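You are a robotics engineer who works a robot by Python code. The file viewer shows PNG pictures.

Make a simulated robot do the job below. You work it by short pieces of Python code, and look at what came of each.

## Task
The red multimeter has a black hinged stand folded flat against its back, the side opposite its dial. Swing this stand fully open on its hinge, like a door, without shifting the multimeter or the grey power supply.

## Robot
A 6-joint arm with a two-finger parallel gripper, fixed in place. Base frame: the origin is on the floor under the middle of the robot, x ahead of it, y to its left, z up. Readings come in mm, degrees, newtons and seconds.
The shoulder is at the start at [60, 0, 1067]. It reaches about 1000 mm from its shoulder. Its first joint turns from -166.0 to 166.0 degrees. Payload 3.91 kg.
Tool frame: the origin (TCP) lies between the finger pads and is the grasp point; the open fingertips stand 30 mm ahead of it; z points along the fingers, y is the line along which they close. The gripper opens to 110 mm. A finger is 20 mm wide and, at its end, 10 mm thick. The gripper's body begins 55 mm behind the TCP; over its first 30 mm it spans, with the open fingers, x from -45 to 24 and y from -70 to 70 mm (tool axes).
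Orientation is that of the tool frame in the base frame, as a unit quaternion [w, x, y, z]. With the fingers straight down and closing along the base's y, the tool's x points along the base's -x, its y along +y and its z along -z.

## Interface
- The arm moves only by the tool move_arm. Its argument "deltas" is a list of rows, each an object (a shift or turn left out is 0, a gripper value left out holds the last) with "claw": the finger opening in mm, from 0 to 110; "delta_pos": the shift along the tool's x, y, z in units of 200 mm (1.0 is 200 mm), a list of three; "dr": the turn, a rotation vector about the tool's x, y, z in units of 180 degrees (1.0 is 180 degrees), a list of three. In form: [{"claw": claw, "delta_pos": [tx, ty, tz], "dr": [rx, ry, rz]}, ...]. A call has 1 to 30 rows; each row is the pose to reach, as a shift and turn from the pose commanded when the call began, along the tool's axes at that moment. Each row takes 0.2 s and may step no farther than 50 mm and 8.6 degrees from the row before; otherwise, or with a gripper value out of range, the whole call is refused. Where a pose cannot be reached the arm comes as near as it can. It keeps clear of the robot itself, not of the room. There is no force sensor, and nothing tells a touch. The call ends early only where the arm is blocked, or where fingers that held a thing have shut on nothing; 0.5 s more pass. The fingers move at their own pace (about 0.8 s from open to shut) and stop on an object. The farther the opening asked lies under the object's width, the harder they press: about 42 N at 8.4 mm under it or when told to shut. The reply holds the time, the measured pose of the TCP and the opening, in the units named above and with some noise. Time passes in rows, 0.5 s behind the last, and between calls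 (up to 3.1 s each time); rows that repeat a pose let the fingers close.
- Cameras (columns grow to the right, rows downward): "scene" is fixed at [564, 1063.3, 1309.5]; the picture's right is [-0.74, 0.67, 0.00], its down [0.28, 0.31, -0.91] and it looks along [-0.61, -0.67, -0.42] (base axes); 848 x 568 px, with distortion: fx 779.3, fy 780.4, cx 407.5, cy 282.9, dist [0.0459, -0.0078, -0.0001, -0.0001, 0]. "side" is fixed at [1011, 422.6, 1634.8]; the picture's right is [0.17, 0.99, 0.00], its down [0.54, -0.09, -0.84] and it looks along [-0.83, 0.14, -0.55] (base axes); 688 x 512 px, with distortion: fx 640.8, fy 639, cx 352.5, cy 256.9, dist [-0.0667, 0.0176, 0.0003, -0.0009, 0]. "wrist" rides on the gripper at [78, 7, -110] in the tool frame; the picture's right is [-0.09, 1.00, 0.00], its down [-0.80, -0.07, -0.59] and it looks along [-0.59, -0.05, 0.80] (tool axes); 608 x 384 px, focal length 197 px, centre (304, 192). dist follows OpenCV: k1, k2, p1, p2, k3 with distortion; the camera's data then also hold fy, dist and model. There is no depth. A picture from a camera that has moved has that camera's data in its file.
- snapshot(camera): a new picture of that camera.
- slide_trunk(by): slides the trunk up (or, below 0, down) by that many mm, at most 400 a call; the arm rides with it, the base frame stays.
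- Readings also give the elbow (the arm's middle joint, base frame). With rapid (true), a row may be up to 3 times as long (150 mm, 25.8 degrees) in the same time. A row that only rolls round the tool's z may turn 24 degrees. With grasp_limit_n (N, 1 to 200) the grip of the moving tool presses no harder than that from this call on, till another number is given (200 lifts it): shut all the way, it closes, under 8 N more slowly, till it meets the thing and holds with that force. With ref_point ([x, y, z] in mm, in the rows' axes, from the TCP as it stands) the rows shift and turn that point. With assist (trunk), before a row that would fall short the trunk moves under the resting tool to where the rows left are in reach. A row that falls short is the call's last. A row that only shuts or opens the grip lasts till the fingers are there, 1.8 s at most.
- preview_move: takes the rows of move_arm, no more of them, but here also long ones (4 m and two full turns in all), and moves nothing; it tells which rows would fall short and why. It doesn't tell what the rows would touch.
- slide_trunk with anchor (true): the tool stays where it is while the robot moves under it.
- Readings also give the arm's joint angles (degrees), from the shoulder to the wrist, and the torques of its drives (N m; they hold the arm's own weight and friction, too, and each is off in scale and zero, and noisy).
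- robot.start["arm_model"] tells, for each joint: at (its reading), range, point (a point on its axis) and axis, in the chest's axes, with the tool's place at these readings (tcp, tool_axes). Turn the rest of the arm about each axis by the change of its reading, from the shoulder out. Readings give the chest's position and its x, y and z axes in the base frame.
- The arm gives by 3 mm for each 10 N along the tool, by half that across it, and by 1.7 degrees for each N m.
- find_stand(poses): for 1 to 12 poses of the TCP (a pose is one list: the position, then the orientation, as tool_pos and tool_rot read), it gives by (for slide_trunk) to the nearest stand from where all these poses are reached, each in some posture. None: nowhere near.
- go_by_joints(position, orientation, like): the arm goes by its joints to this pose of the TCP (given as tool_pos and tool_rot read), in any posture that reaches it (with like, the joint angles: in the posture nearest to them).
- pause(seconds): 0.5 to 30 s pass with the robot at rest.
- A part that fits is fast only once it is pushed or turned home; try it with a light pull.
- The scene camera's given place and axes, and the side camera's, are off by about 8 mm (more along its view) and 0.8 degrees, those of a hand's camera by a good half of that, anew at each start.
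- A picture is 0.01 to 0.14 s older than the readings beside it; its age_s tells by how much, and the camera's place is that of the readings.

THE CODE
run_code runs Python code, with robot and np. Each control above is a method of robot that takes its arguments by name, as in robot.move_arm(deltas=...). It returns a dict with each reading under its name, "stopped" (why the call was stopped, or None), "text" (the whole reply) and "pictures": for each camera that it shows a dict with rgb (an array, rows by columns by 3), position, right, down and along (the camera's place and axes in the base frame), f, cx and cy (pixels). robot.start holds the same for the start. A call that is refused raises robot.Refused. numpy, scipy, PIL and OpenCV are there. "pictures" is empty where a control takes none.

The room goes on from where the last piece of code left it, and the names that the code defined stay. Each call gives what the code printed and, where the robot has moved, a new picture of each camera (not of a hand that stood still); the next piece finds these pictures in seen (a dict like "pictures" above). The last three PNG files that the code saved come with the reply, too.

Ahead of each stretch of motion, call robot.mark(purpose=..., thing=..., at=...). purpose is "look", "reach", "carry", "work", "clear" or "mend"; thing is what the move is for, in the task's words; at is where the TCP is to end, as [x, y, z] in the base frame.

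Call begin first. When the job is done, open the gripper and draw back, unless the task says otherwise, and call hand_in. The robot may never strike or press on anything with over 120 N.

Request:
begin()

```text
The code runs in /workdir/runs/start0.
clock: 0.0
tool_pos: [44.8, 356.1, 1099.0]
tool_rot: [0.0, 0.0, 1.0, -0.001]
opening: 109.8
joint angles: [-102.7, 12.1, 0.0, 102.0, 0.0, 65.9, 102.7]
joint torques: [0.27, -7.7, -0.03, -6.27, -1.21, 0.01, 0.01]
elbow: [48.1, 40.2, 1497.0]
trunk travel left (down, up): [-482.0, 58.0]
chest position: [0.1, 0.7, 1067.6]
chest axes: [[1.0, 0.0004, 0.0006], [-0.0004, 1.0, -0.0009], [-0.0006, 0.0009, 1.0]]
at 0 s; pictures: scene, wrist, side
```

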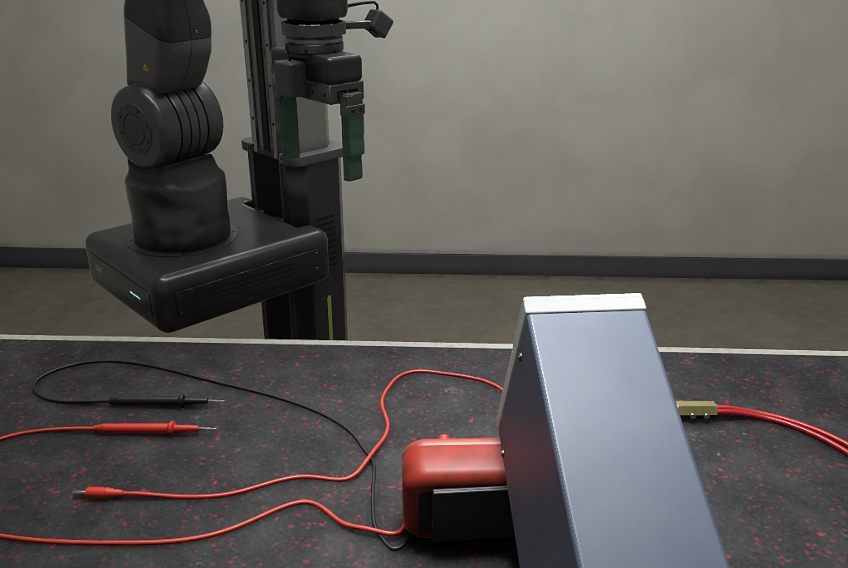

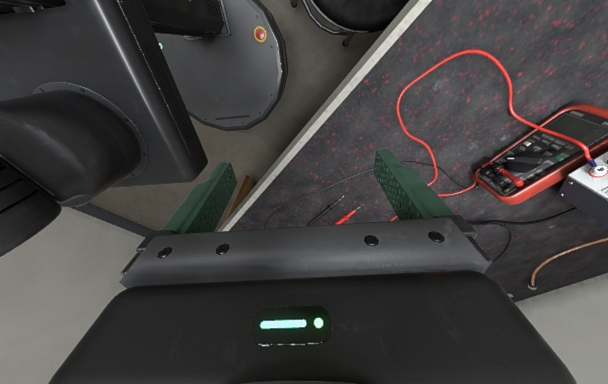

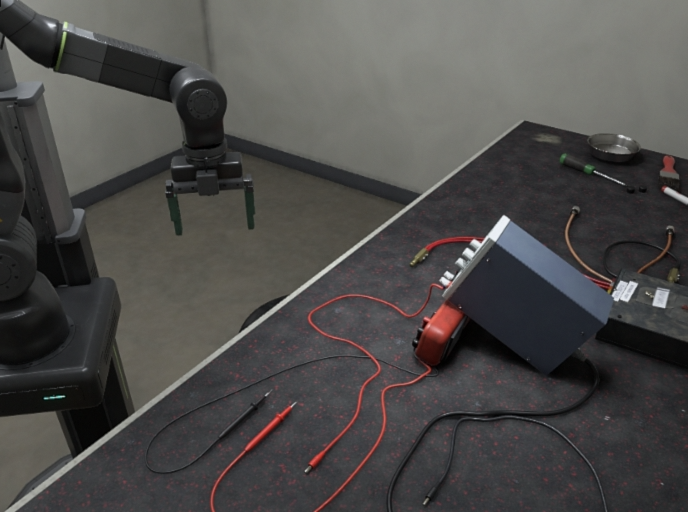

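```python
from PIL import Image
import cv2
S=robot.start
print(S.keys())
for k,v in S.items():
    if k not in('pictures','text'): print(k,v)
for c,p in S['pictures'].items():
    print(c,{k:(v if k!='rgb' else v.shape) for k,v in p.items()})
def crop(p,box,sc,name):
    im=Image.fromarray(p['rgb'] if isinstance(p,dict) else p).crop(box)
    im=im.resize((int(im.width*sc),int(im.height*sc)),Image.BICUBIC); im.save(name); return im
P=S['pictures']
crop(P['scene'],(360,380,600,568),5,'a.png')
crop(P['side'],(380,200,640,400),4.5,'b.png')
crop(P['wrist'],(440,70,608,250),6,'c.png')
```

```text
dict_keys(['stopped', 'text', 'clock', 'tool_pos', 'tool_rot', 'opening', 'joint angles', 'joint torques', 'elbow', 'trunk travel left (down, up)', 'chest position', 'chest axes', 'pictures', 'arm_model'])
stopped None
clock 0.0
tool_pos [44.8, 356.1, 1099.0]
tool_rot [0.0, 0.0, 1.0, -0.001]
opening 109.8
joint angles [-102.7, 12.1, 0.0, 102.0, 0.0, 65.9, 102.7]
joint torques [0.27, -7.7, -0.03, -6.27, -1.21, 0.01, 0.01]
elbow [48.1, 40.2, 1497.0]
trunk travel left (down, up) [-482.0, 58.0]
chest position [0.1, 0.7, 1067.6]
chest axes [[1.0, 0.0004, 0.0006], [-0.0004, 1.0, -0.0009], [-0.0006, 0.0009, 1.0]]
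arm_model {'at': [-102.74, 12.12, 0.0, 101.98, 0.0, 65.9, 102.72], 'range': [[-164.0, 164.0], [-84.0, 118.0], [0.0, 0.0], [2.0, 152.0], [-164.0, 164.0], [-115.0, 115.0], [-172.0, 172.0]], 'point': [[60.6, -0.8, -179.9], [60.7, -1.0, 0.1], [54.8, 25.3, 126.2], [51.8, 39.0, 431.0], [33.1, 121.7, 338.4], [47.2, 354.1, 238.7], [47.2, 354.2, 168.7]], 'axis': [[-0.0006, 0.0009, -1.0], [-0.9754, -0.2206, 0.0004], [0.0, 0.0, 0.0], [-0.9754, -0.2206, 0.0004], [-0.2016, 0.8907, -0.4074], [-0.9754, -0.2206, 0.0004], [-0.0006, 0.0009, -1.0]], 'slides': [False, False, False, False, False, False, False], 'tcp': [47.1, 354.3, 33.7], 'tool_axes': [[-1.0, -0.0004, 0.0006], [-0.0004, 1.0, 0.0009], [-0.0006, 0.0009, -1.0]]}
scene {'position': array([ 564. , 1063.3, 1309.5]), 'right': array([-0.7428,  0.6695,  0.    ]), 'down': array([ 0.2803,  0.311 , -0.9081]), 'along': array([-0.608 , -0.6746, -0.4186]), 'f': 779.3, 'cx': 407.5, 'cy': 282.9, 'fy': 780.4, 'dist': array([ 0.0459, -0.0078, -0.0001, -0.0001,  0.    ]), 'model': 'radial', 'age_s': 0.109, 'rgb': (568, 848, 3)}
wrist {'position': array([ -33.3,  363.7, 1208.2]), 'right': array([ 0.0885,  0.9961, -0.001 ]), 'down': array([ 0.801 , -0.0706,  0.5945]), 'along': array([ 0.5921, -0.0534, -0.8041]), 'f': 196.9, 'cx': 304.0, 'cy': 192.0, 'age_s': 0.111, 'rgb': (384, 608, 3)}
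side {'position': array([1011. ,  422.6, 1634.8]), 'right': array([0.1701, 0.9854, 0.    ]), 'down': array([ 0.5388, -0.093 , -0.8373]), 'along': array([-0.8251,  0.1424, -0.5467]), 'f': 640.8, 'cx': 352.5, 'cy': 256.9, 'fy': 639.0, 'dist': array([-0.0667,  0.0176,  0.0003, -0.0009,  0.    ]), 'model': 'radial', 'age_s': 0.104, 'rgb': (512, 688, 3)}
at 0 s; pictures: a.png, b.png, c.png
```

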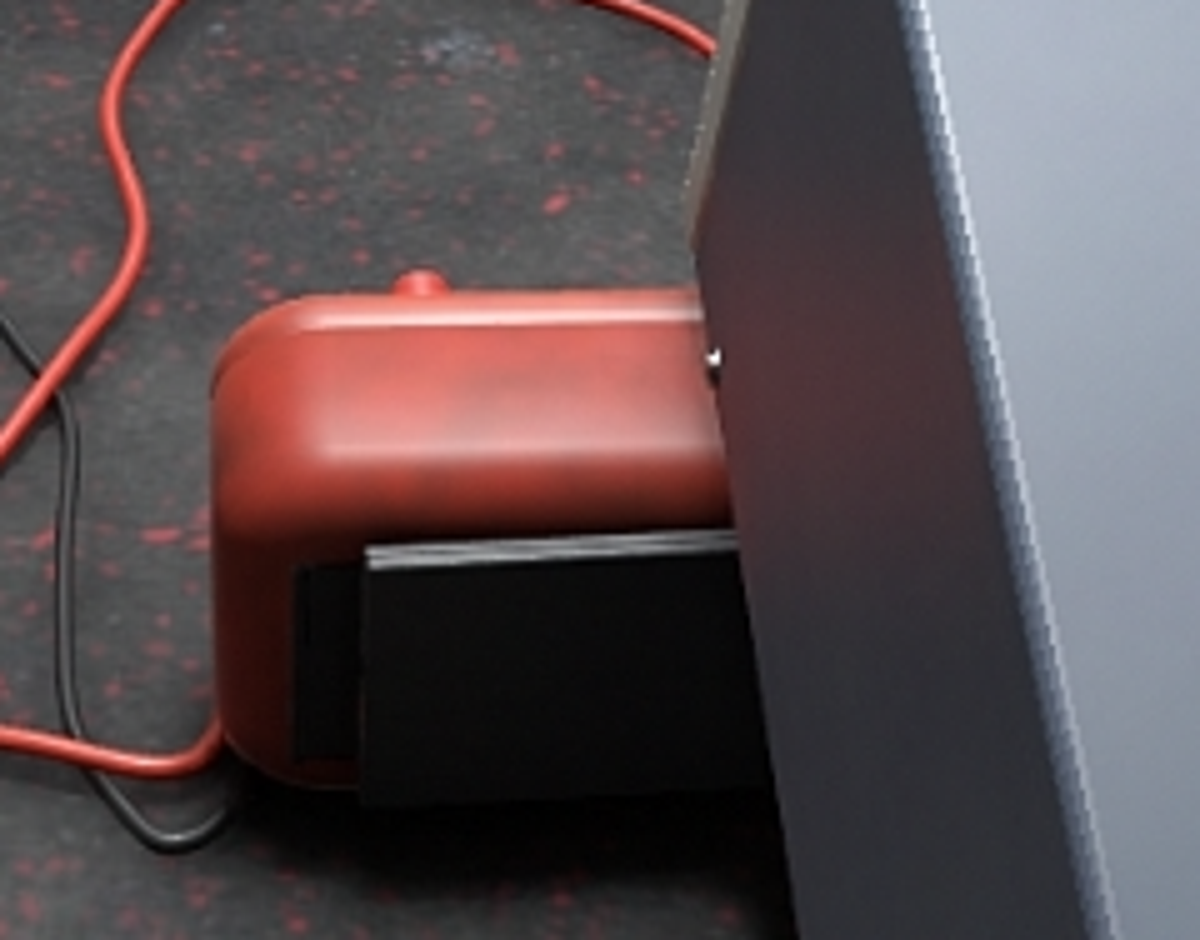

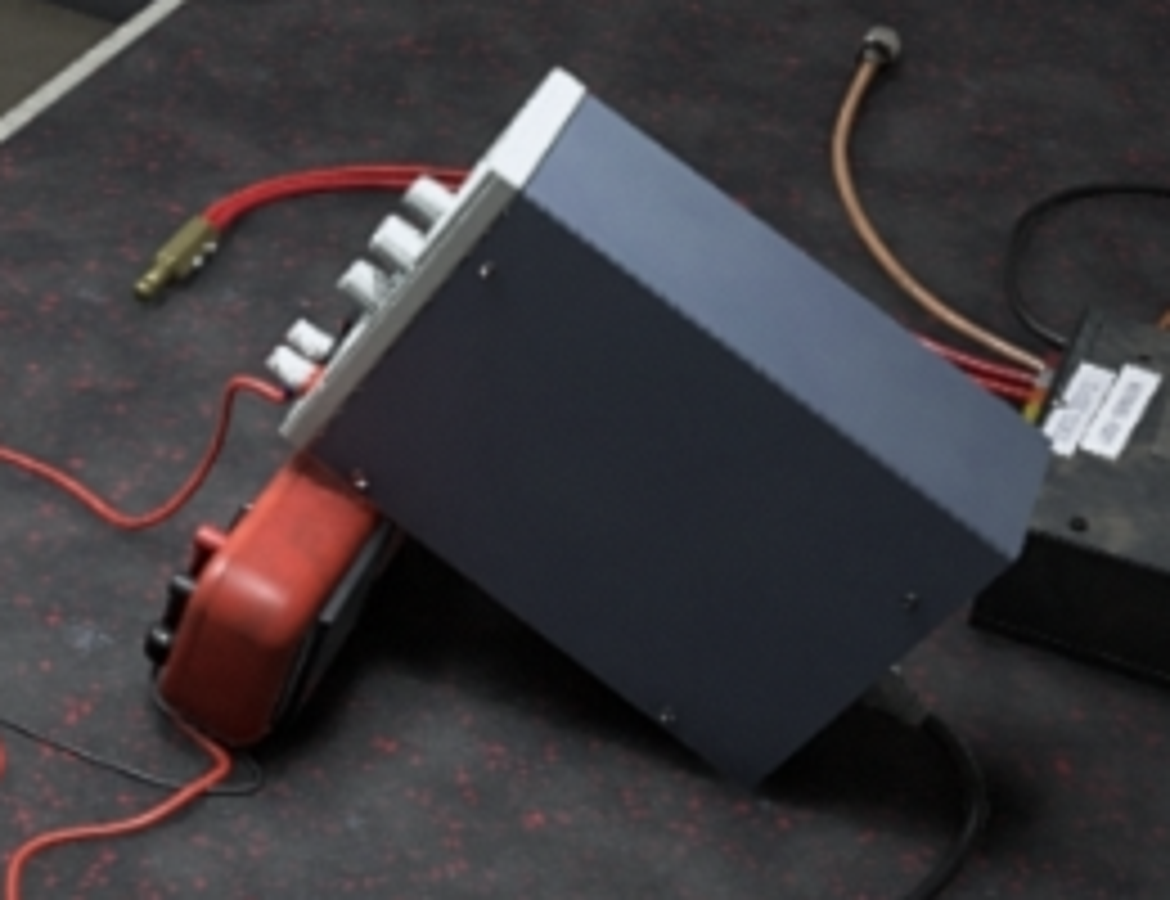

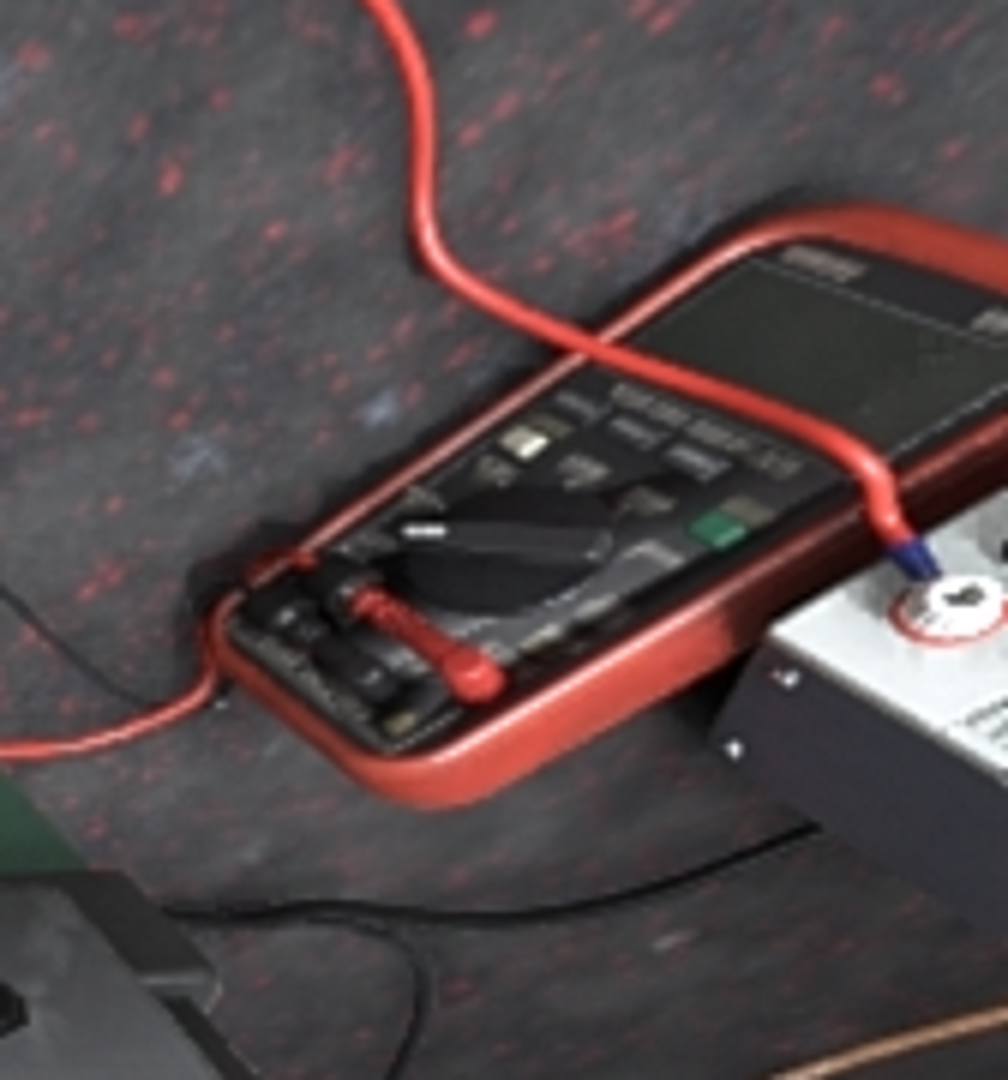

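```python
def avg(cam,n=8):
    ps=[robot.snapshot(camera=cam)['pictures'][cam] for i in range(n)]
    p=dict(ps[-1]); p['f32']=np.mean([q['rgb'].astype(np.float32) for q in ps],0); p['rgb']=p['f32'].round().astype(np.uint8); return p
A={c:avg(c,10) for c in ('scene','side','wrist')}
def enh(p,box,sc,name,g=0.5,gain=1.0):
    a=p['f32'] if 'f32' in p else p['rgb'].astype(np.float32)
    a=a[box[1]:box[3],box[0]:box[2]]
    a=cv2.resize(a,None,fx=sc,fy=sc,interpolation=cv2.INTER_CUBIC)
    a=np.clip(np.clip(a/255*gain,0,1)**g*255,0,255).astype(np.uint8)
    if name: Image.fromarray(a).save(name)
    return a
enh(A['scene'],(390,420,530,560),8,'a.png',0.5,1.5)
enh(A['side'],(405,290,485,380),12,'b.png',0.5,1.5)
enh(A['wrist'],(460,90,608,230),7,'c.png',0.7)
```

```text
at 0 s; pictures: a.png, b.png, c.png
```

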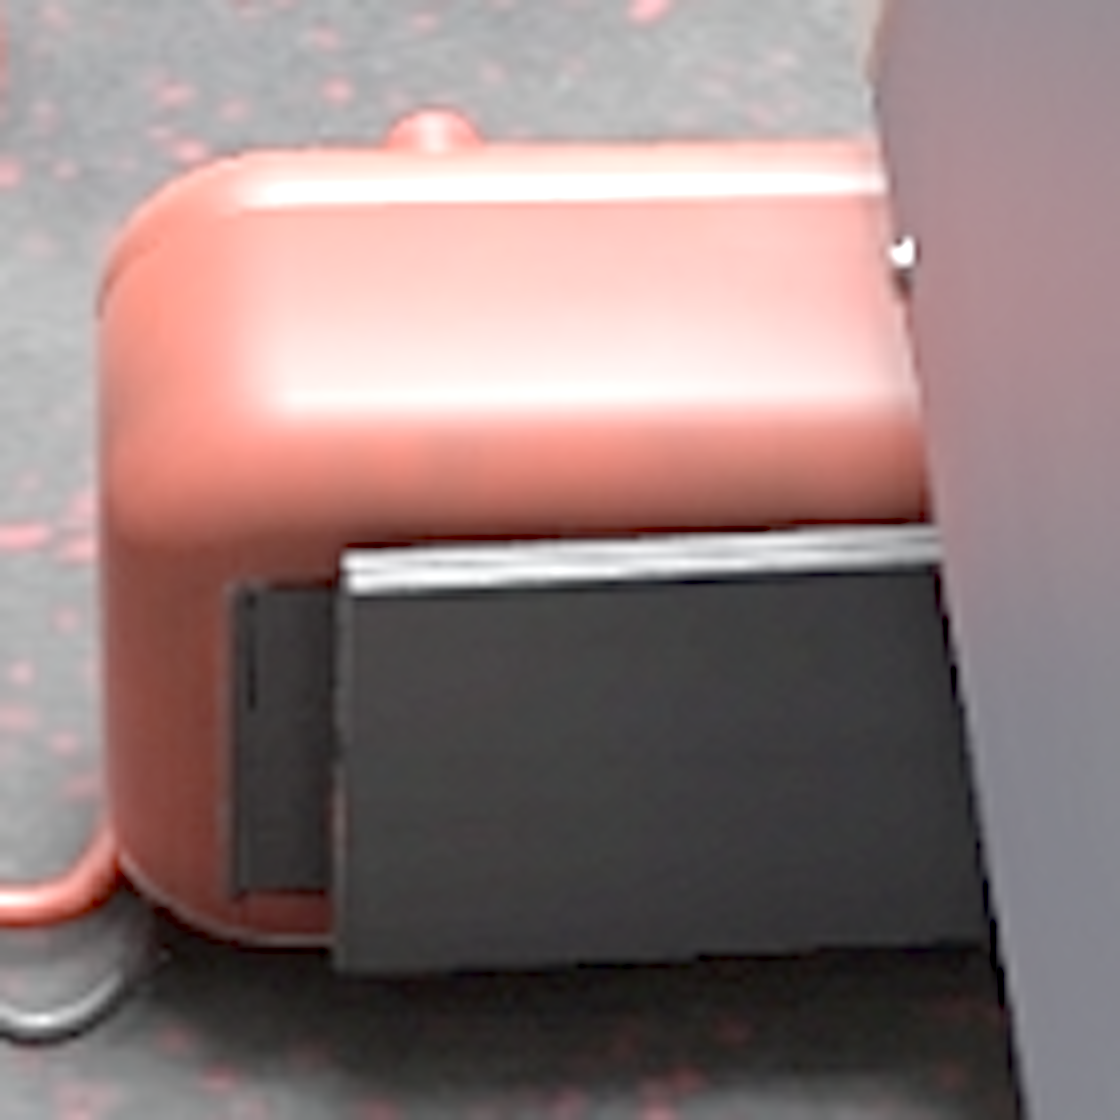

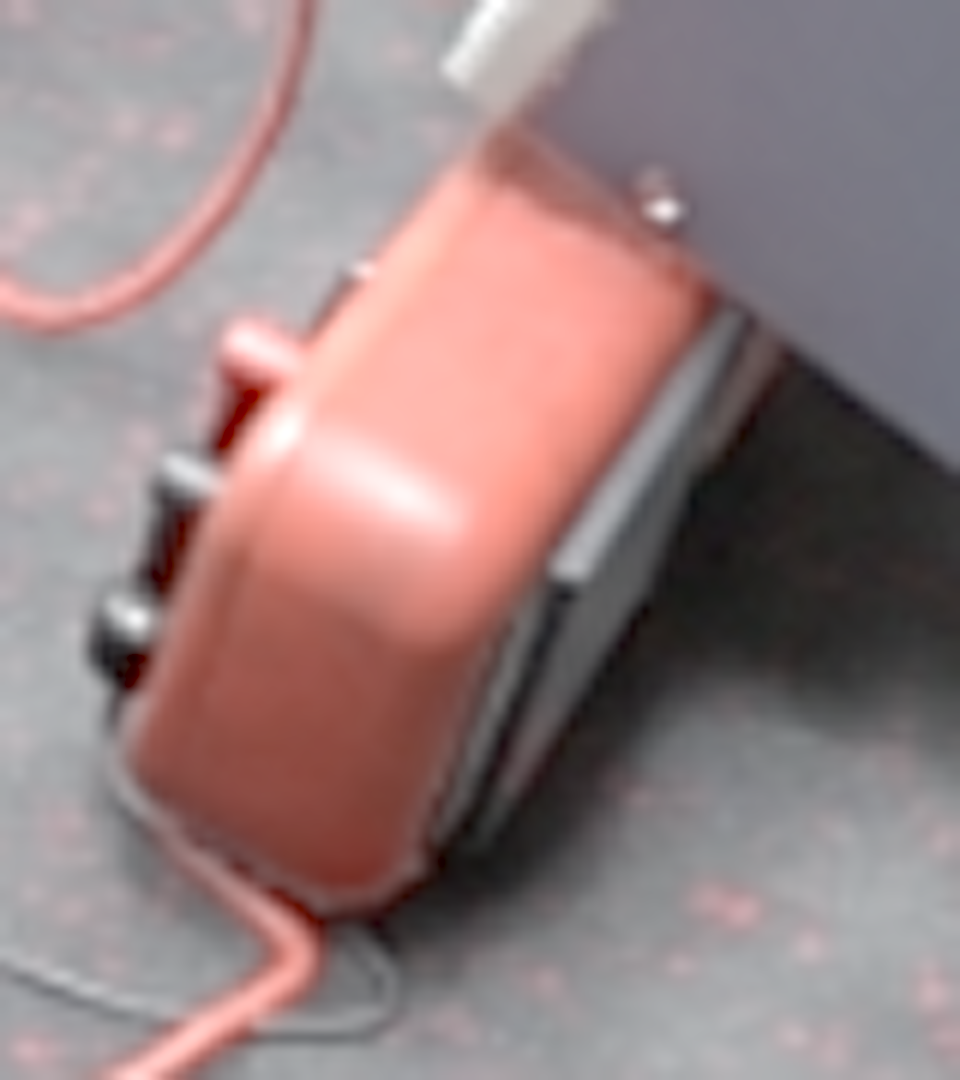

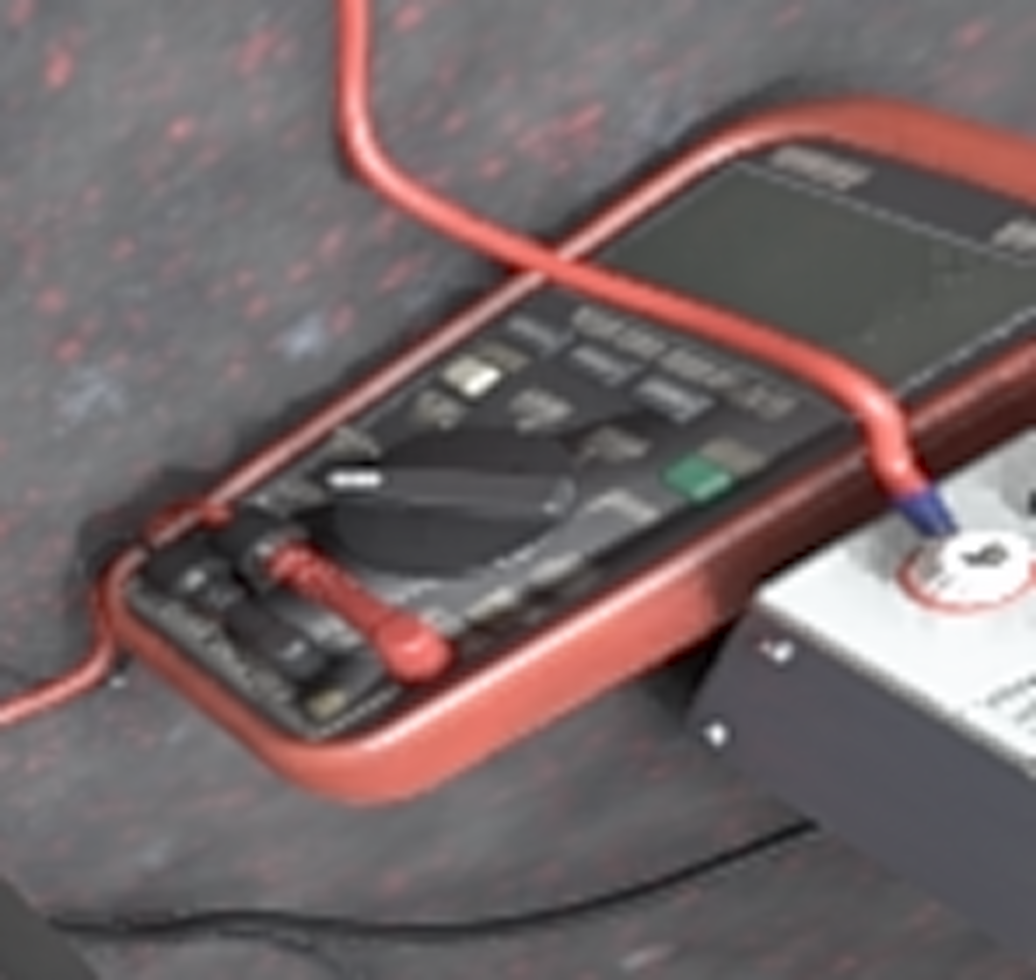

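```python
def grid(p,box,sc,name,g=0.7,gain=1.0,step=10,pts=None,lines=None):
    a=enh(p,box,sc,None,g,gain).copy()
    for x in range((box[0]//step+1)*step,box[2],step):
        X=int((x-box[0]+0.5)*sc); cv2.line(a,(X,0),(X,8),(0,255,255),1); cv2.putText(a,str(x),(X-12,20),0,0.4,(0,255,255),1)
    for y in range((box[1]//step+1)*step,box[3],step):
        Y=int((y-box[1]+0.5)*sc); cv2.line(a,(0,Y),(8,Y),(0,255,255),1); cv2.putText(a,str(y),(10,Y+4),0,0.4,(0,255,255),1)
    T=lambda q:(int(round(((q[0]-box[0]+0.5)*sc-0.5)*16)),int(round(((q[1]-box[1]+0.5)*sc-0.5)*16)))
    if pts is not None:
        for q in pts: cv2.circle(a,T(q),3*16,(0,255,0),1,cv2.LINE_AA,4)
    if lines is not None:
        for l in lines:
            col=l[2] if len(l)>2 else (0,255,0)
            if np.abs(np.array([l[0],l[1]])).max()<5000: cv2.line(a,T(l[0]),T(l[1]),col,1,cv2.LINE_AA,4)
    if name: Image.fromarray(a).save(name)
    return a
grid(A['scene'],(20,340,300,520),5,'a.png',step=20)
grid(A['side'],(130,340,350,500),6,'b.png',step=20)
grid(A['scene'],(480,280,740,470),5,'c.png',step=20)
```

```text
at 0 s; pictures: a.png, b.png, c.png
```

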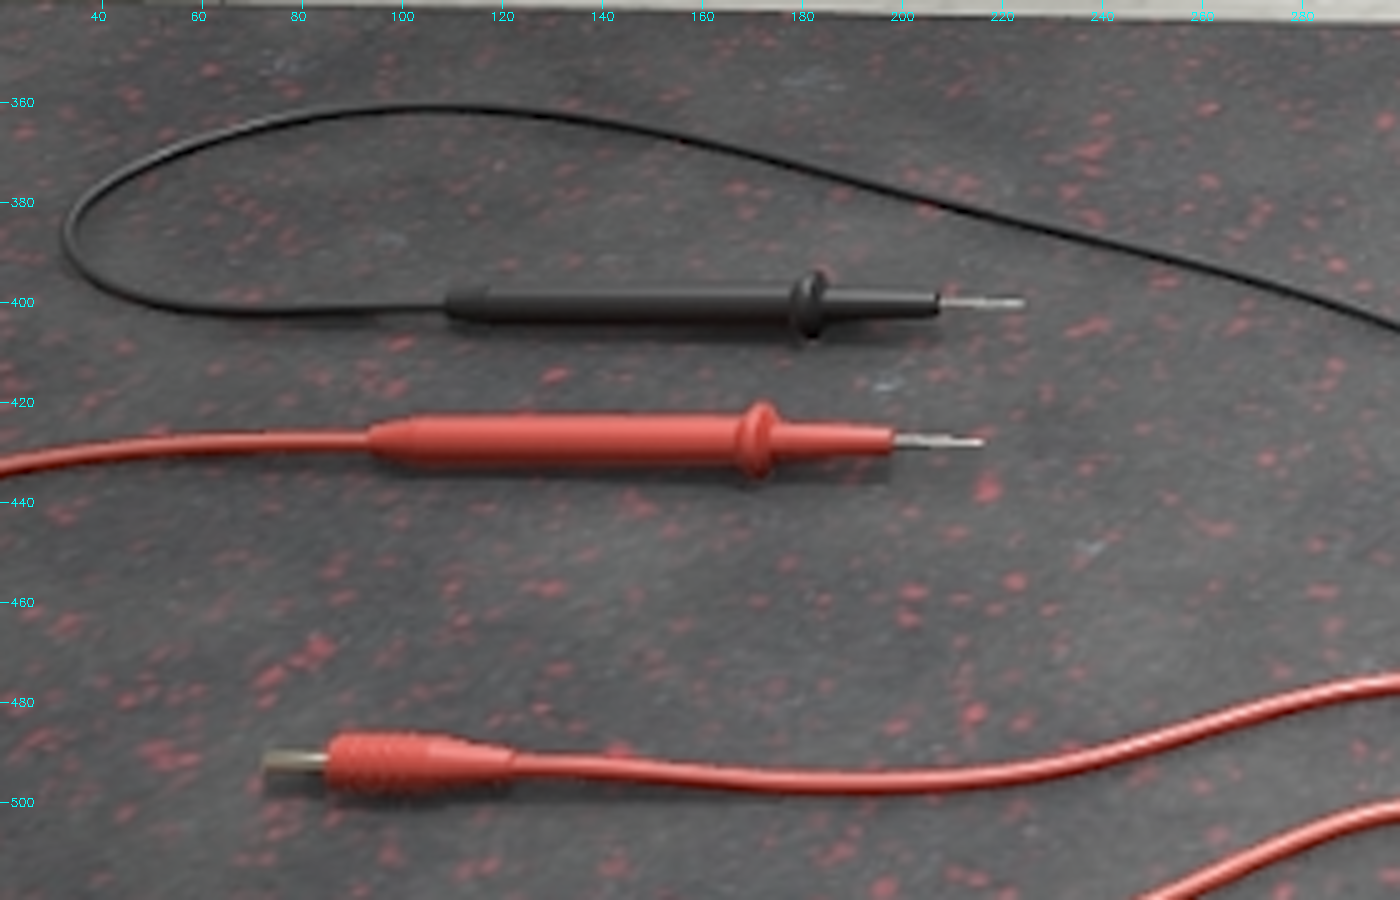

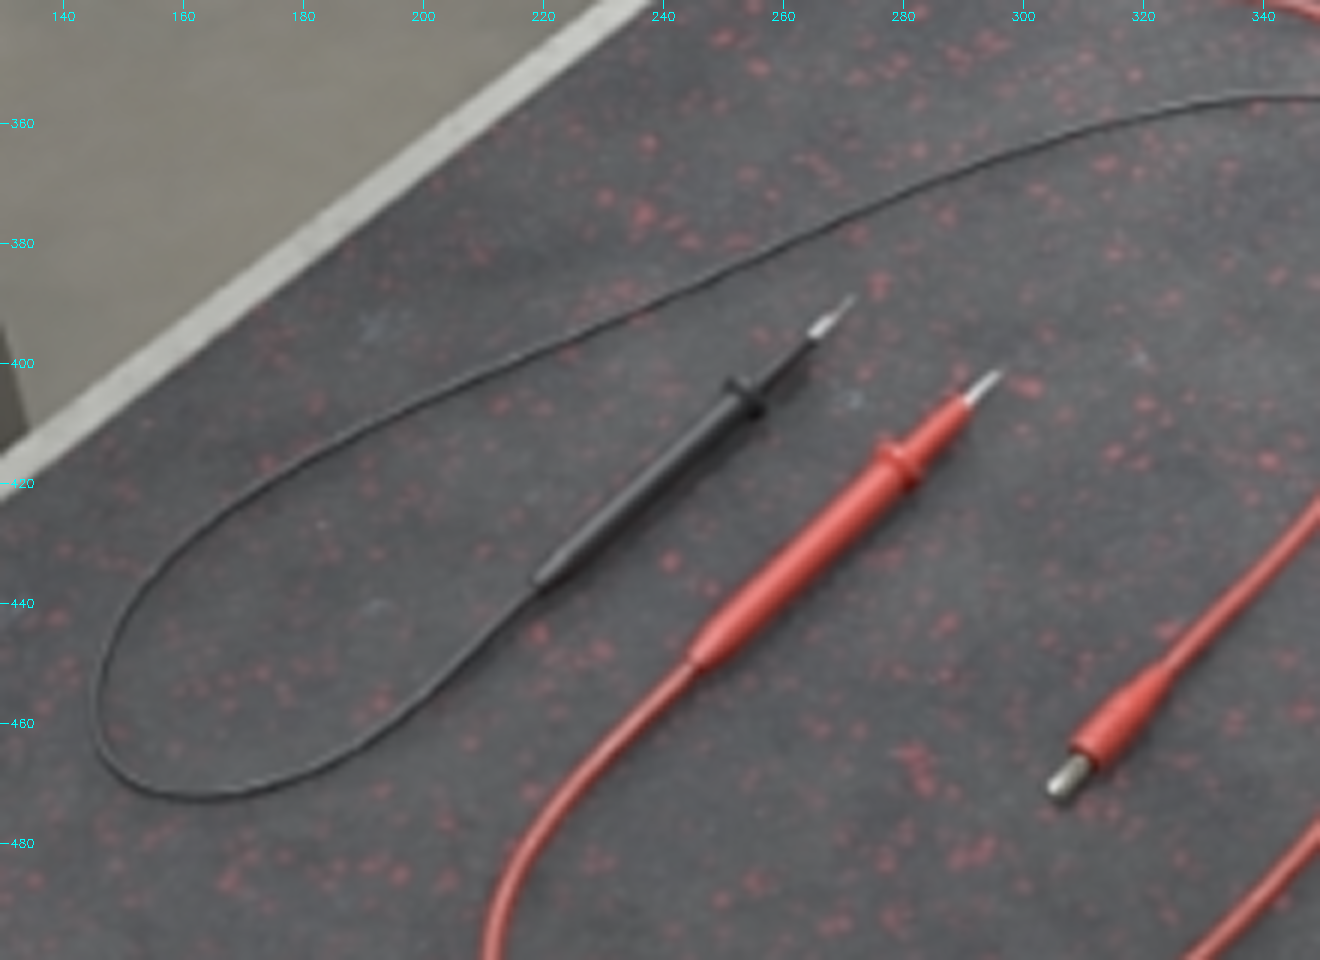

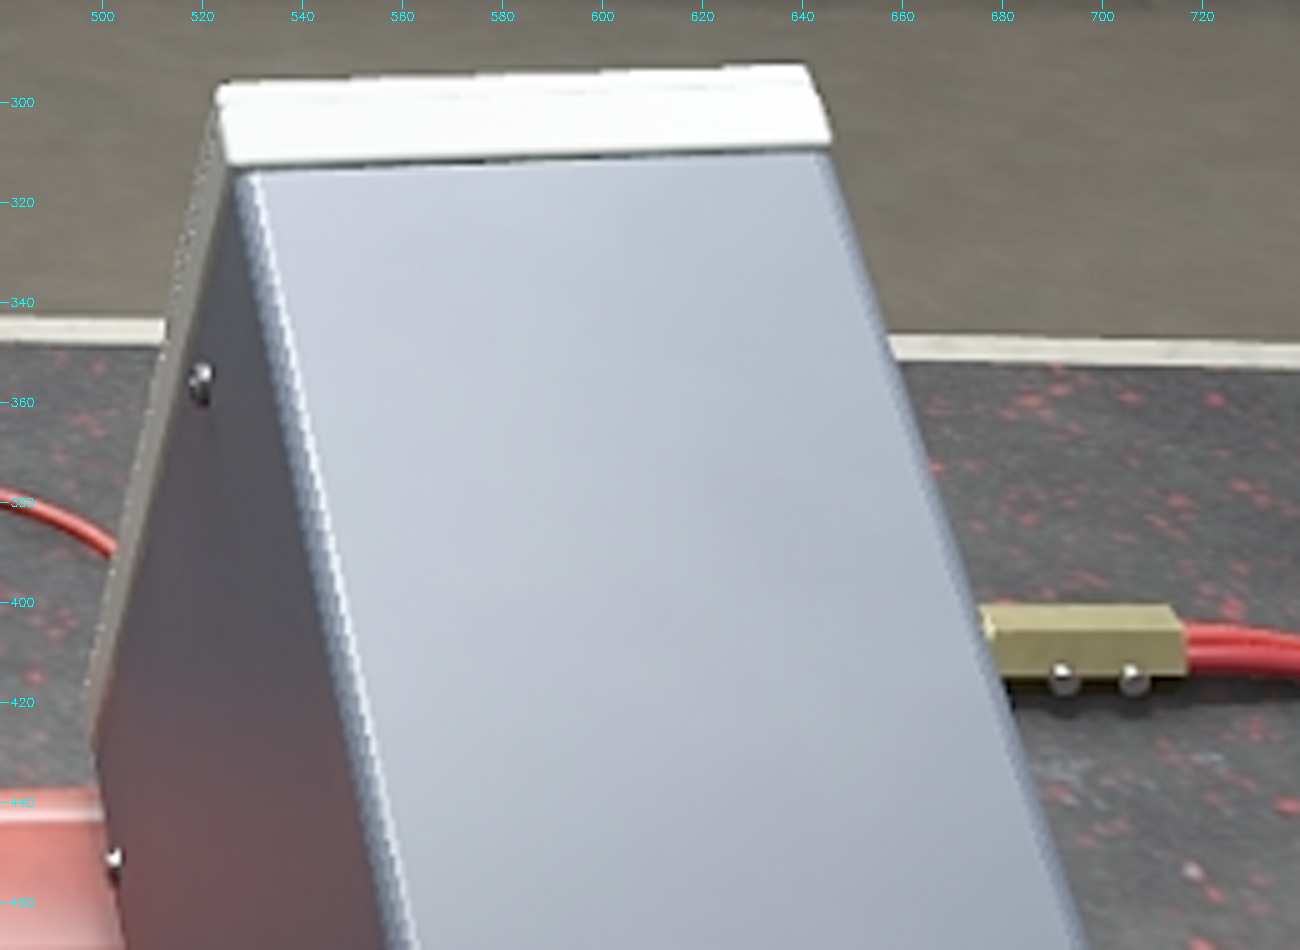

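```python
grid(A['scene'],(250,0,410,200),6,'a.png',0.6,1.3)
grid(A['side'],(145,130,275,250),9,'b.png',0.6,1.3)
grid(A['wrist'],(140,100,500,260),4,'c.png',0.7,step=20)
```

```text
at 0 s; pictures: a.png, b.png, c.png
```

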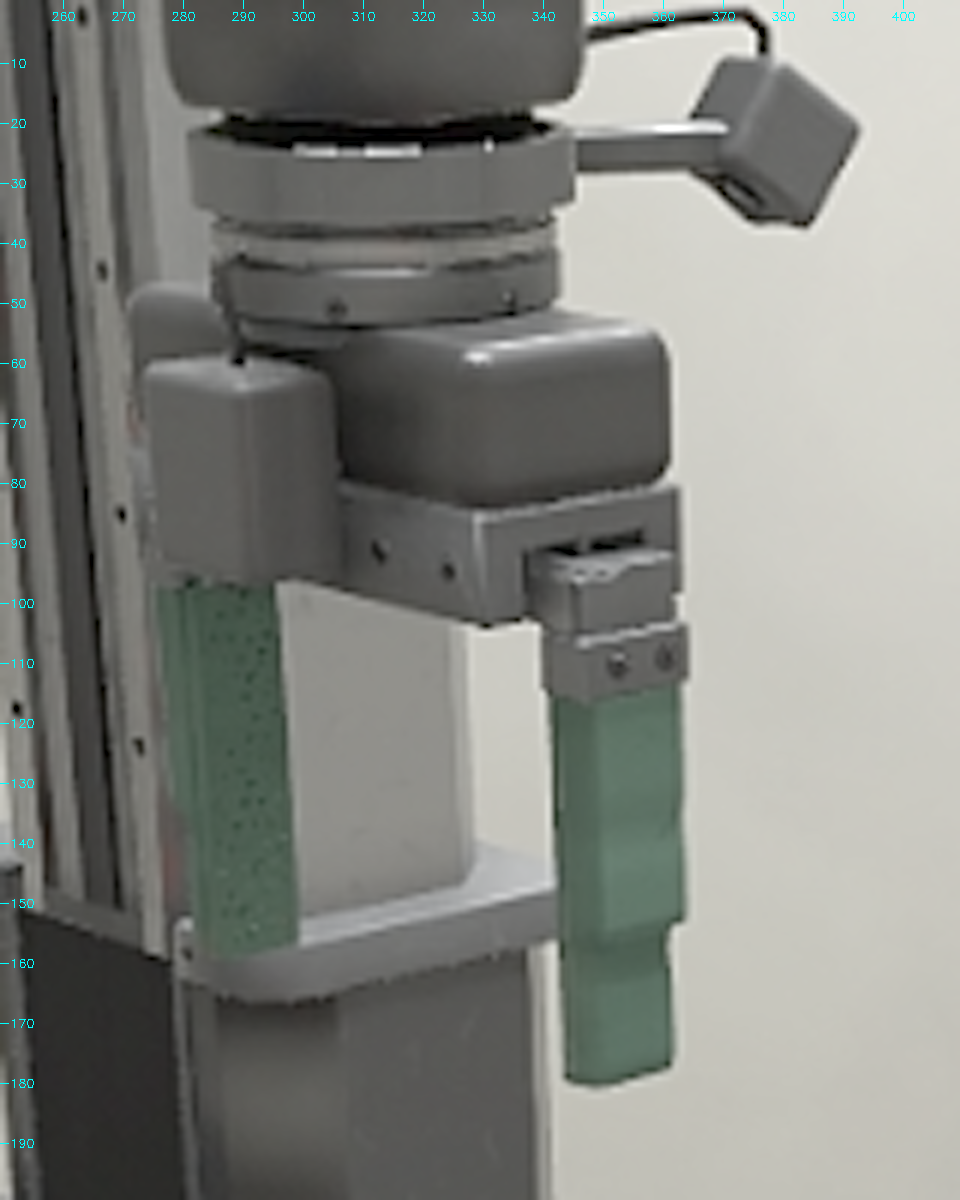

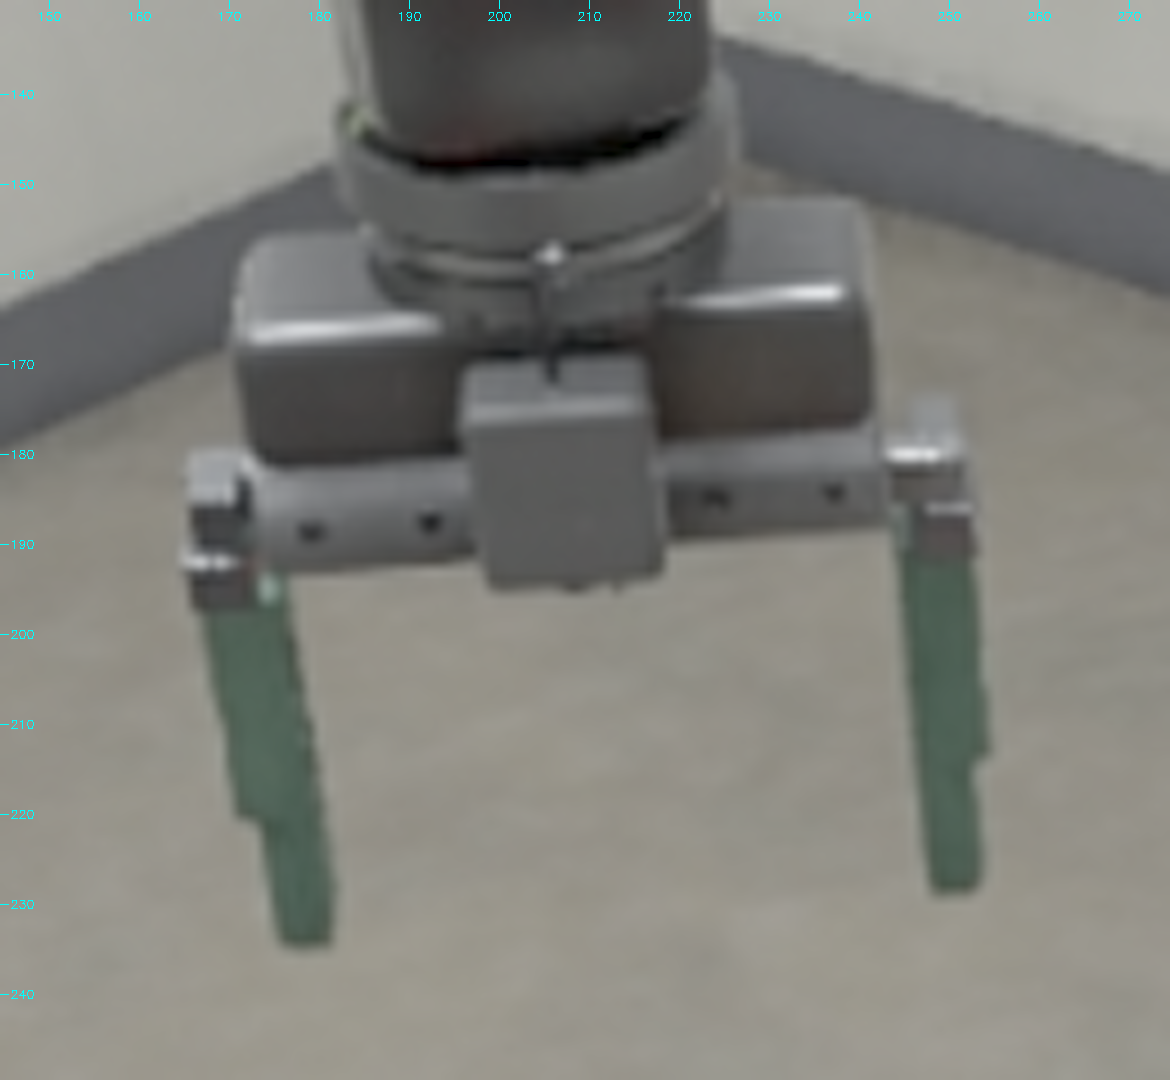

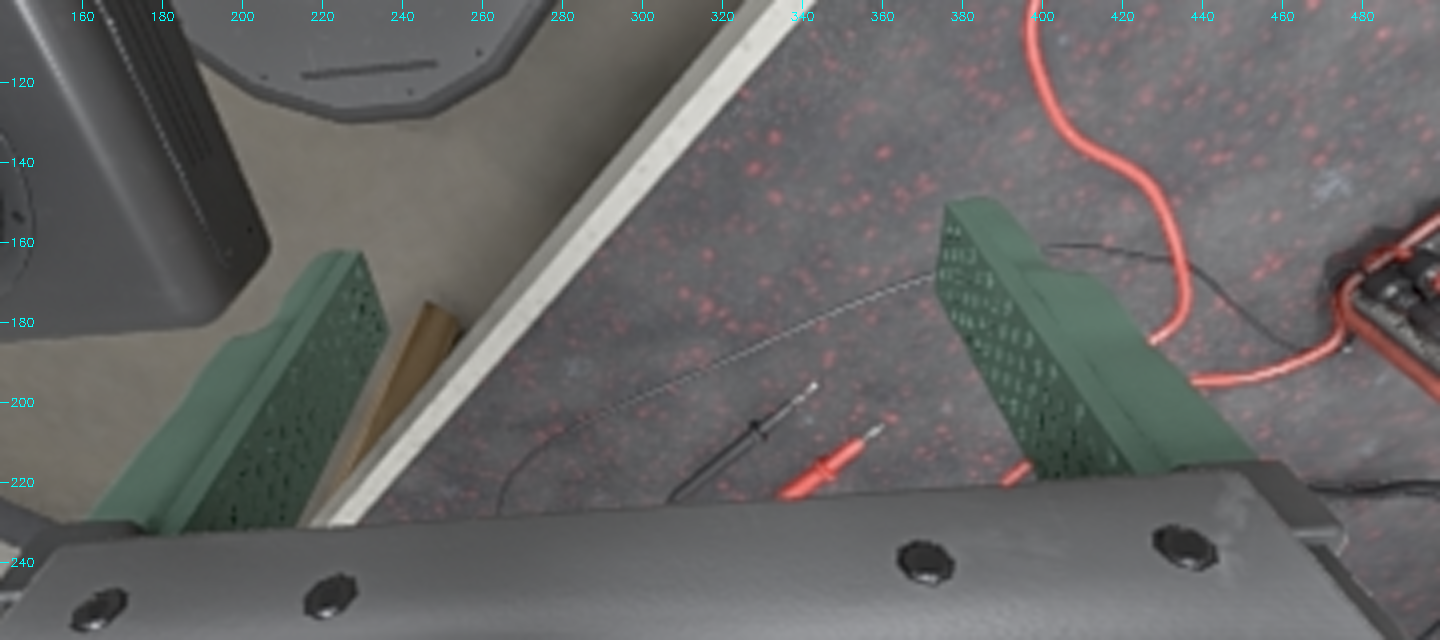

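```python
from scipy.spatial.transform import Rotation as Rot, Slerp
from scipy.optimize import least_squares
np.set_printoptions(precision=2,suppress=True,linewidth=160)
def camof(p):
    R=np.array([p['right'],p['down'],p['along']],float); U,_,Vt=np.linalg.svd(R); R=U@Vt
    return dict(R=R,t=np.array(p['position'],float),fx=p['f'],fy=p.get('fy',p['f']),cx=p['cx'],cy=p['cy'],d=np.array(p.get('dist',np.zeros(5)),float))
def proj(c,X):
    X=np.asarray(X,float); Y=(X-c['t'])@c['R'].T
    x=Y[...,0]/Y[...,2]; y=Y[...,1]/Y[...,2]; r2=x*x+y*y; k1,k2,p1,p2,k3=c['d']
    f=1+k1*r2+k2*r2*r2+k3*r2**3
    xd=x*f+2*p1*x*y+p2*(r2+2*x*x); yd=y*f+p1*(r2+2*y*y)+2*p2*x*y
    return np.stack([c['fx']*xd+c['cx'],c['fy']*yd+c['cy']],-1)
def ray(c,uv):
    K=np.array([[c['fx'],0,c['cx']],[0,c['fy'],c['cy']],[0,0,1]])
    n=cv2.undistortPoints(np.array(uv,float).reshape(1,1,2),K,c['d']).ravel()
    v=np.array([n[0],n[1],1])@c['R']; return v/np.linalg.norm(v)
def tri(obs):
    M=np.zeros((3,3));b=np.zeros(3)
    for c,uv in obs:
        v=ray(c,uv);Q=np.eye(3)-np.outer(v,v);M+=Q;b+=Q@c['t']
    X=np.linalg.solve(M,b); return X,[proj(c,X)-np.array(uv) for c,uv in obs]
def onz(c,uv,z):
    v=ray(c,uv); return c['t']+v*(z-c['t'][2])/v[2]
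def q2R(q): return Rot.from_quat([q[1],q[2],q[3],q[0]]).as_matrix()
def R2q(R):
    q=Rot.from_matrix(R).as_quat(); return [q[3],q[0],q[1],q[2]]
C0={k:camof(A[k]) for k in A}
def px(box,sc,x,y): return (box[0]+(x+0.5)/sc-0.5,box[1]+(y+0.5)/sc-0.5)
s1=lambda x,y:px((20,340),5,x,y); d1=lambda x,y:px((130,340),6,x,y); s2=lambda x,y:px((480,280),5,x,y); d2=lambda x,y:px((380,200),4.5,x,y)
s3=lambda x,y:px((390,420),8,x,y); d3=lambda x,y:px((405,290),12,x,y); s4=lambda x,y:px((250,0),6,x,y); d4=lambda x,y:px((145,130),9,x,y)
w1=lambda x,y:px((140,100),4,x,y); w2=lambda x,y:px((460,90),7,x,y)
F={
'bk_tip':dict(scene=s1(1025,302),side=d1(853,297),wrist=w1(817,383)),
'bk_nose':dict(scene=s1(940,303),side=d1(812,338)),
'bk_ring':dict(scene=s1(810,304),side=d1(745,398),wrist=w1(758,429)),
'rd_tip':dict(scene=s1(985,441),side=d1(1000,372),wrist=w1(884,426)),
'rd_nose':dict(scene=s1(892,441),side=d1(964,403),wrist=w1(863,441)),
'rd_ring':dict(scene=s1(757,440),side=d1(900,463),wrist=w1(826,469)),
'rd_end':dict(scene=s1(370,439),side=d1(697,664)),
'plug':dict(scene=s1(328,763),side=d1(1084,758)),
'scr1':dict(scene=s2(200,380),side=d2(485,268)),
'scr2':dict(scene=s3(901,256),side=d3(660,205),wrist=w2(714,733)),
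'psu_tl':dict(scene=s2(228,166),side=d2(519,189)),
'psu_tr':dict(scene=s2(831,143),side=d2(585,89)),
'st_to':dict(scene=s3(349,594),side=d3(580,582)),
'st_ti':dict(scene=s3(343,549),side=d3(552,572)),
'st_bo':dict(scene=s3(340,972),side=d3(485,850)),
'f+':dict(scene=s4(598,1085),side=d4(980,892)),
'f-':dict(scene=s4(225,957),side=d4(332,947)),
'gs1':dict(scene=s4(447,571),side=d4(834,492)),
'gs2':dict(scene=s4(379,551),side=d4(716,497)),
}
for k,o in F.items():
    X,e=tri([(C0[c],uv) for c,uv in o.items()]); print(k,X,np.array(e).ravel())
```

```text
bk_tip [237.86 424.56 864.53] [ 5.17 -7.6   2.62  4.99 -1.3   0.53]
bk_nose [250.98 410.32 863.52] [ 4.08 -7.86  1.38  5.31]
bk_ring [269.96 392.71 862.83] [ 5.32 -7.62  2.37  5.38 -0.89  0.48]
rd_tip [270.83 463.08 864.77] [ 3.69 -7.36  3.29  3.95 -1.5   0.03]
rd_nose [282.65 451.86 865.09] [ 5.7  -7.81  3.09  4.83 -1.48  0.54]
rd_ring [302.11 432.6  865.25] [ 5.   -8.39  2.76  5.28 -0.86  0.19]
rd_end [356.32 375.28 860.84] [ 4.56 -7.73  1.66  5.36]
plug [400.97 467.88 861.81] [ 4.85 -8.06  1.84  4.87]
scr1 [ 207.18  783.02 1061.26] [  6.34 -14.06   0.78   6.19]
scr2 [189.01 754.08 958.13] [  1.04 -10.73   1.95   4.33   0.51  -1.12]
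psu_tl [ 211.96  789.1  1096.63] [  6.85 -14.89   0.51   6.46]
psu_tr [ 151.51  836.62 1097.75] [  7.53 -15.45   0.12   6.43]
st_to [233.38 730.08 927.98] [  4.34 -10.15   1.36   4.61]
st_ti [230.98 726.44 929.01] [ 4.05 -9.38  1.24  4.3 ]
st_bo [227.03 722.99 873.49] [ 3.94 -9.53  1.45  4.29]
f+ [  58.6   415.43 1066.19] [  4.47 -10.33   0.31   7.06]
f- [  56.86  294.08 1064.69] [  4.23 -10.     0.41   7.56]
gs1 [  72.26  395.78 1158.13] [  4.85 -12.24  -0.08   8.32]
gs2 [  71.61  374.92 1158.52] [  4.78 -12.15  -0.05   8.41]
at 0 s; pictures: none, as the robot has not moved
```

```python
def pert(c,d):
    c=dict(c); c['R']=Rot.from_rotvec(np.radians(d[3:6])).as_matrix()@c['R']; c['t']=c['t']+d[:3]@c['R']; return c
def readpose(n=6):
    rs=[robot.snapshot(camera='wrist') for i in range(n)]
    return rs
rs=readpose(); print(rs[0]['text'])
print([r['pictures']['wrist']['position'] for r in rs])
T0=(np.array(S['tool_pos']),q2R(S['tool_rot']))
def tp(T,v): return T[0]+np.asarray(v,float)@T[1].T
views={'scene':('scene',C0['scene']),'side':('side',C0['side']),'wrist':('wrist',C0['wrist'])}
known=[('scene',tp(T0,(-10,65,30)),s4(598,1087),1.0),('scene',tp(T0,(10,65,30)),s4(678,1066),1.0),('scene',tp(T0,(-10,55,30)),s4(565,1078),1.0),
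('scene',tp(T0,(-10,-55,30)),s4(225,959),1.0),('scene',tp(T0,(10,-55,30)),s4(301,943),1.0),
('side',tp(T0,(-10,60,30)),d4(956,894),0.7),('side',tp(T0,(-10,-60,30)),d4(306,948),0.7),
('wrist',tp(T0,(10,-55,30)),w1(361,250),1.0),('wrist',tp(T0,(-10,-55,30)),w1(390,330),1.0),('wrist',tp(T0,(10,55,30)),w1(945,201),1.0),('wrist',tp(T0,(-10,55,30)),w1(936,288),1.0)]
FP={} # plane features
def BA(F,FP,known,views,zt0=860,verbose=True):
    names=list(F); pn=list(FP)
    X0=[tri([(views[c][1],uv) for c,uv in F[k].items()])[0] for k in names]
    Y0=[np.mean([onz(views[c][1],uv,zt0)[:2] for c,uv in FP[k].items()],0) for k in pn]
    x0=np.concatenate([np.zeros(18),[zt0],np.ravel(X0),np.ravel(Y0)])
    idx={'scene':0,'side':6,'wrist':12}
    ob={v:([i for i,k in enumerate(names) if v in F[k]],np.array([F[k][v] for k in names if v in F[k]]).reshape(-1,2),[i for i,k in enumerate(pn) if v in FP[k]],np.array([FP[k][v] for k in pn if v in FP[k]]).reshape(-1,2)) for v in views}
    def unpack(x):
        cs={v:pert(c,x[idx[n]:idx[n]+6]) for v,(n,c) in views.items()}
        X=x[19:19+3*len(names)].reshape(-1,3); Y=x[19+3*len(names):].reshape(-1,2); Y=np.c_[Y,np.full(len(Y),x[18])]
        return cs,X,Y
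    def res(x):
        cs,X,Y=unpack(x)
        r=[x[0:6]/[5,5,8,.5,.5,.5],x[6:12]/[5,5,8,.5,.5,.5],x[12:18]/[3,3,4,.3,.3,.3]]
        for v,(i,u,j,w) in ob.items():
            if len(i): r.append((proj(cs[v],X[i])-u).ravel()/0.6)
            if len(j): r.append((proj(cs[v],Y[j])-w).ravel()/0.35)
        for v,Xk,uv,s in known: r.append((proj(cs[v],Xk)-uv)/s)
        return np.concatenate(r)
    o=least_squares(res,x0,loss='soft_l1',f_scale=2,x_scale='jac')
    cs,X,Y=unpack(o.x)
    if verbose:
        print('cams',o.x[:18].reshape(3,6),'zt',o.x[18],'cost',o.cost)
        for k,Xk in zip(names,X): print(k,Xk,np.array([proj(cs[c],Xk)-uv for c,uv in F[k].items()]).ravel())
        print([ (v,(proj(cs[v],Xk)-uv).round(1).tolist()) for v,Xk,uv,s in known])
    return cs,dict(zip(names,X)),o.x
C,X3,xx=BA(F,FP,known,views)
```

```text
taken
[array([ -33.3,  363.7, 1208.2]), array([ -33.3,  363.7, 1208.2]), array([ -33.3,  363.7, 1208.2]), array([ -33.3,  363.7, 1208.2]), array([ -33.3,  363.7, 1208.2]), array([ -33.3,  363.7, 1208.2])]
cams [[ -7.57  -8.26 -11.    -0.28  -1.24  -0.23]
 [  2.02   6.41  16.93   0.06  -0.12  -0.19]
 [ -0.57  -0.92   2.47   0.4   -0.23   0.6 ]] zt 71.9267122428206 cost 48.622753947454925
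bk_tip [235.33 426.5  868.98] [ 0.06  0.23  0.1  -0.33 -0.44  0.28]
bk_nose [248.39 414.2  868.69] [-0.11  0.23 -0.1  -0.41]
bk_ring [267.57 395.25 868.07] [ 0.21  0.16 -0.12 -0.05 -0.18  0.49]
rd_tip [267.56 464.08 868.67] [-0.37  0.32  0.58 -1.4  -1.04 -0.29]
rd_nose [280.74 452.78 869.46] [ 0.33  0.11  0.29 -0.03 -1.21  0.8 ]
rd_ring [299.91 434.3  869.75] [ 0.24 -0.12  0.25  0.31 -0.46  0.34]
rd_end [354.11 379.24 867.64] [-0.09  0.18 -0.1  -0.31]
plug [399.84 469.68 868.2 ] [ 0.02 -0.05  0.04  0.09]
scr1 [ 205.65  783.1  1061.03] [ 0.11 -0.24  0.06  0.7 ]
scr2 [183.79 754.32 955.68] [-2.32  0.34  0.28 -0.45  1.58 -2.76]
psu_tl [ 211.06  789.13 1097.08] [ 0.07 -0.15  0.03  0.43]
psu_tr [ 148.67  838.04 1097.25] [ 0.02 -0.05  0.    0.14]
st_to [230.9  729.92 927.42] [ 0.06 -0.13  0.08  0.33]
st_ti [228.28 726.32 928.91] [-0.06  0.12 -0.07 -0.28]
st_bo [223.86 723.07 872.19] [ 0.09 -0.18  0.13  0.46]
f+ [  57.07  422.39 1070.17] [-0.08  0.17 -0.01 -0.3 ]
f- [  54.51  302.78 1068.96] [-0.01  0.02 -0.   -0.03]
gs1 [  72.3   403.84 1161.84] [ 0.1  -0.22 -0.01  0.38]
gs2 [  71.48  383.3  1162.26] [ 0.11 -0.25 -0.02  0.44]
[('scene', [0.8, 0.3]), ('scene', [1.4, 0.2]), ('scene', [0.5, -0.2]), ('scene', [-1.1, -0.7]), ('scene', [-0.1, -1.0]), ('side', [-1.1, -0.2]), ('side', [-1.2, 0.2]), ('wrist', [1.8, -1.7]), ('wrist', [1.7, -0.3]), ('wrist', [-0.2, 0.5]), ('wrist', [-1.4, 1.6])]
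at 0 s; pictures: none, as the robot has not moved
```

```python
def ortho(p,c,z,x0,x1,y0,y1,res=1.0):
    xs=np.arange(x0,x1,res); ys=np.arange(y0,y1,res)
    G=np.stack(np.meshgrid(xs,ys,indexing='ij'),-1); G=np.concatenate([G,np.full(G.shape[:2]+(1,),z)],-1)
    uv=proj(c,G).astype(np.float32); dep=((G-c['t'])@c['R'].T)
    bad=(dep[...,2]<10)|(np.hypot(dep[...,0],dep[...,1])>2.2*dep[...,2]); uv[bad]=-100
    a=p['f32'] if 'f32' in p else p['rgb'].astype(np.float32)
    return cv2.remap(a,uv[...,0],uv[...,1],cv2.INTER_CUBIC)
C0['wrist']['cx']=303.5; C0['wrist']['cy']=191.5
F['scr2'].pop('wrist',None); F.pop('rd_tip',None)
C,X3,xx=BA(F,FP,known,views,verbose=False)
B=(-150,550,200,900)
O={k:ortho(A[k],C[k],863,*B) for k in A}
Image.fromarray(np.concatenate([np.clip((np.clip(O[k],0,255)/255)**0.6*255,0,255).astype(np.uint8) for k in O],1)).save('a.png')
```

```text
at 0 s; pictures: none, as the robot has not moved
```

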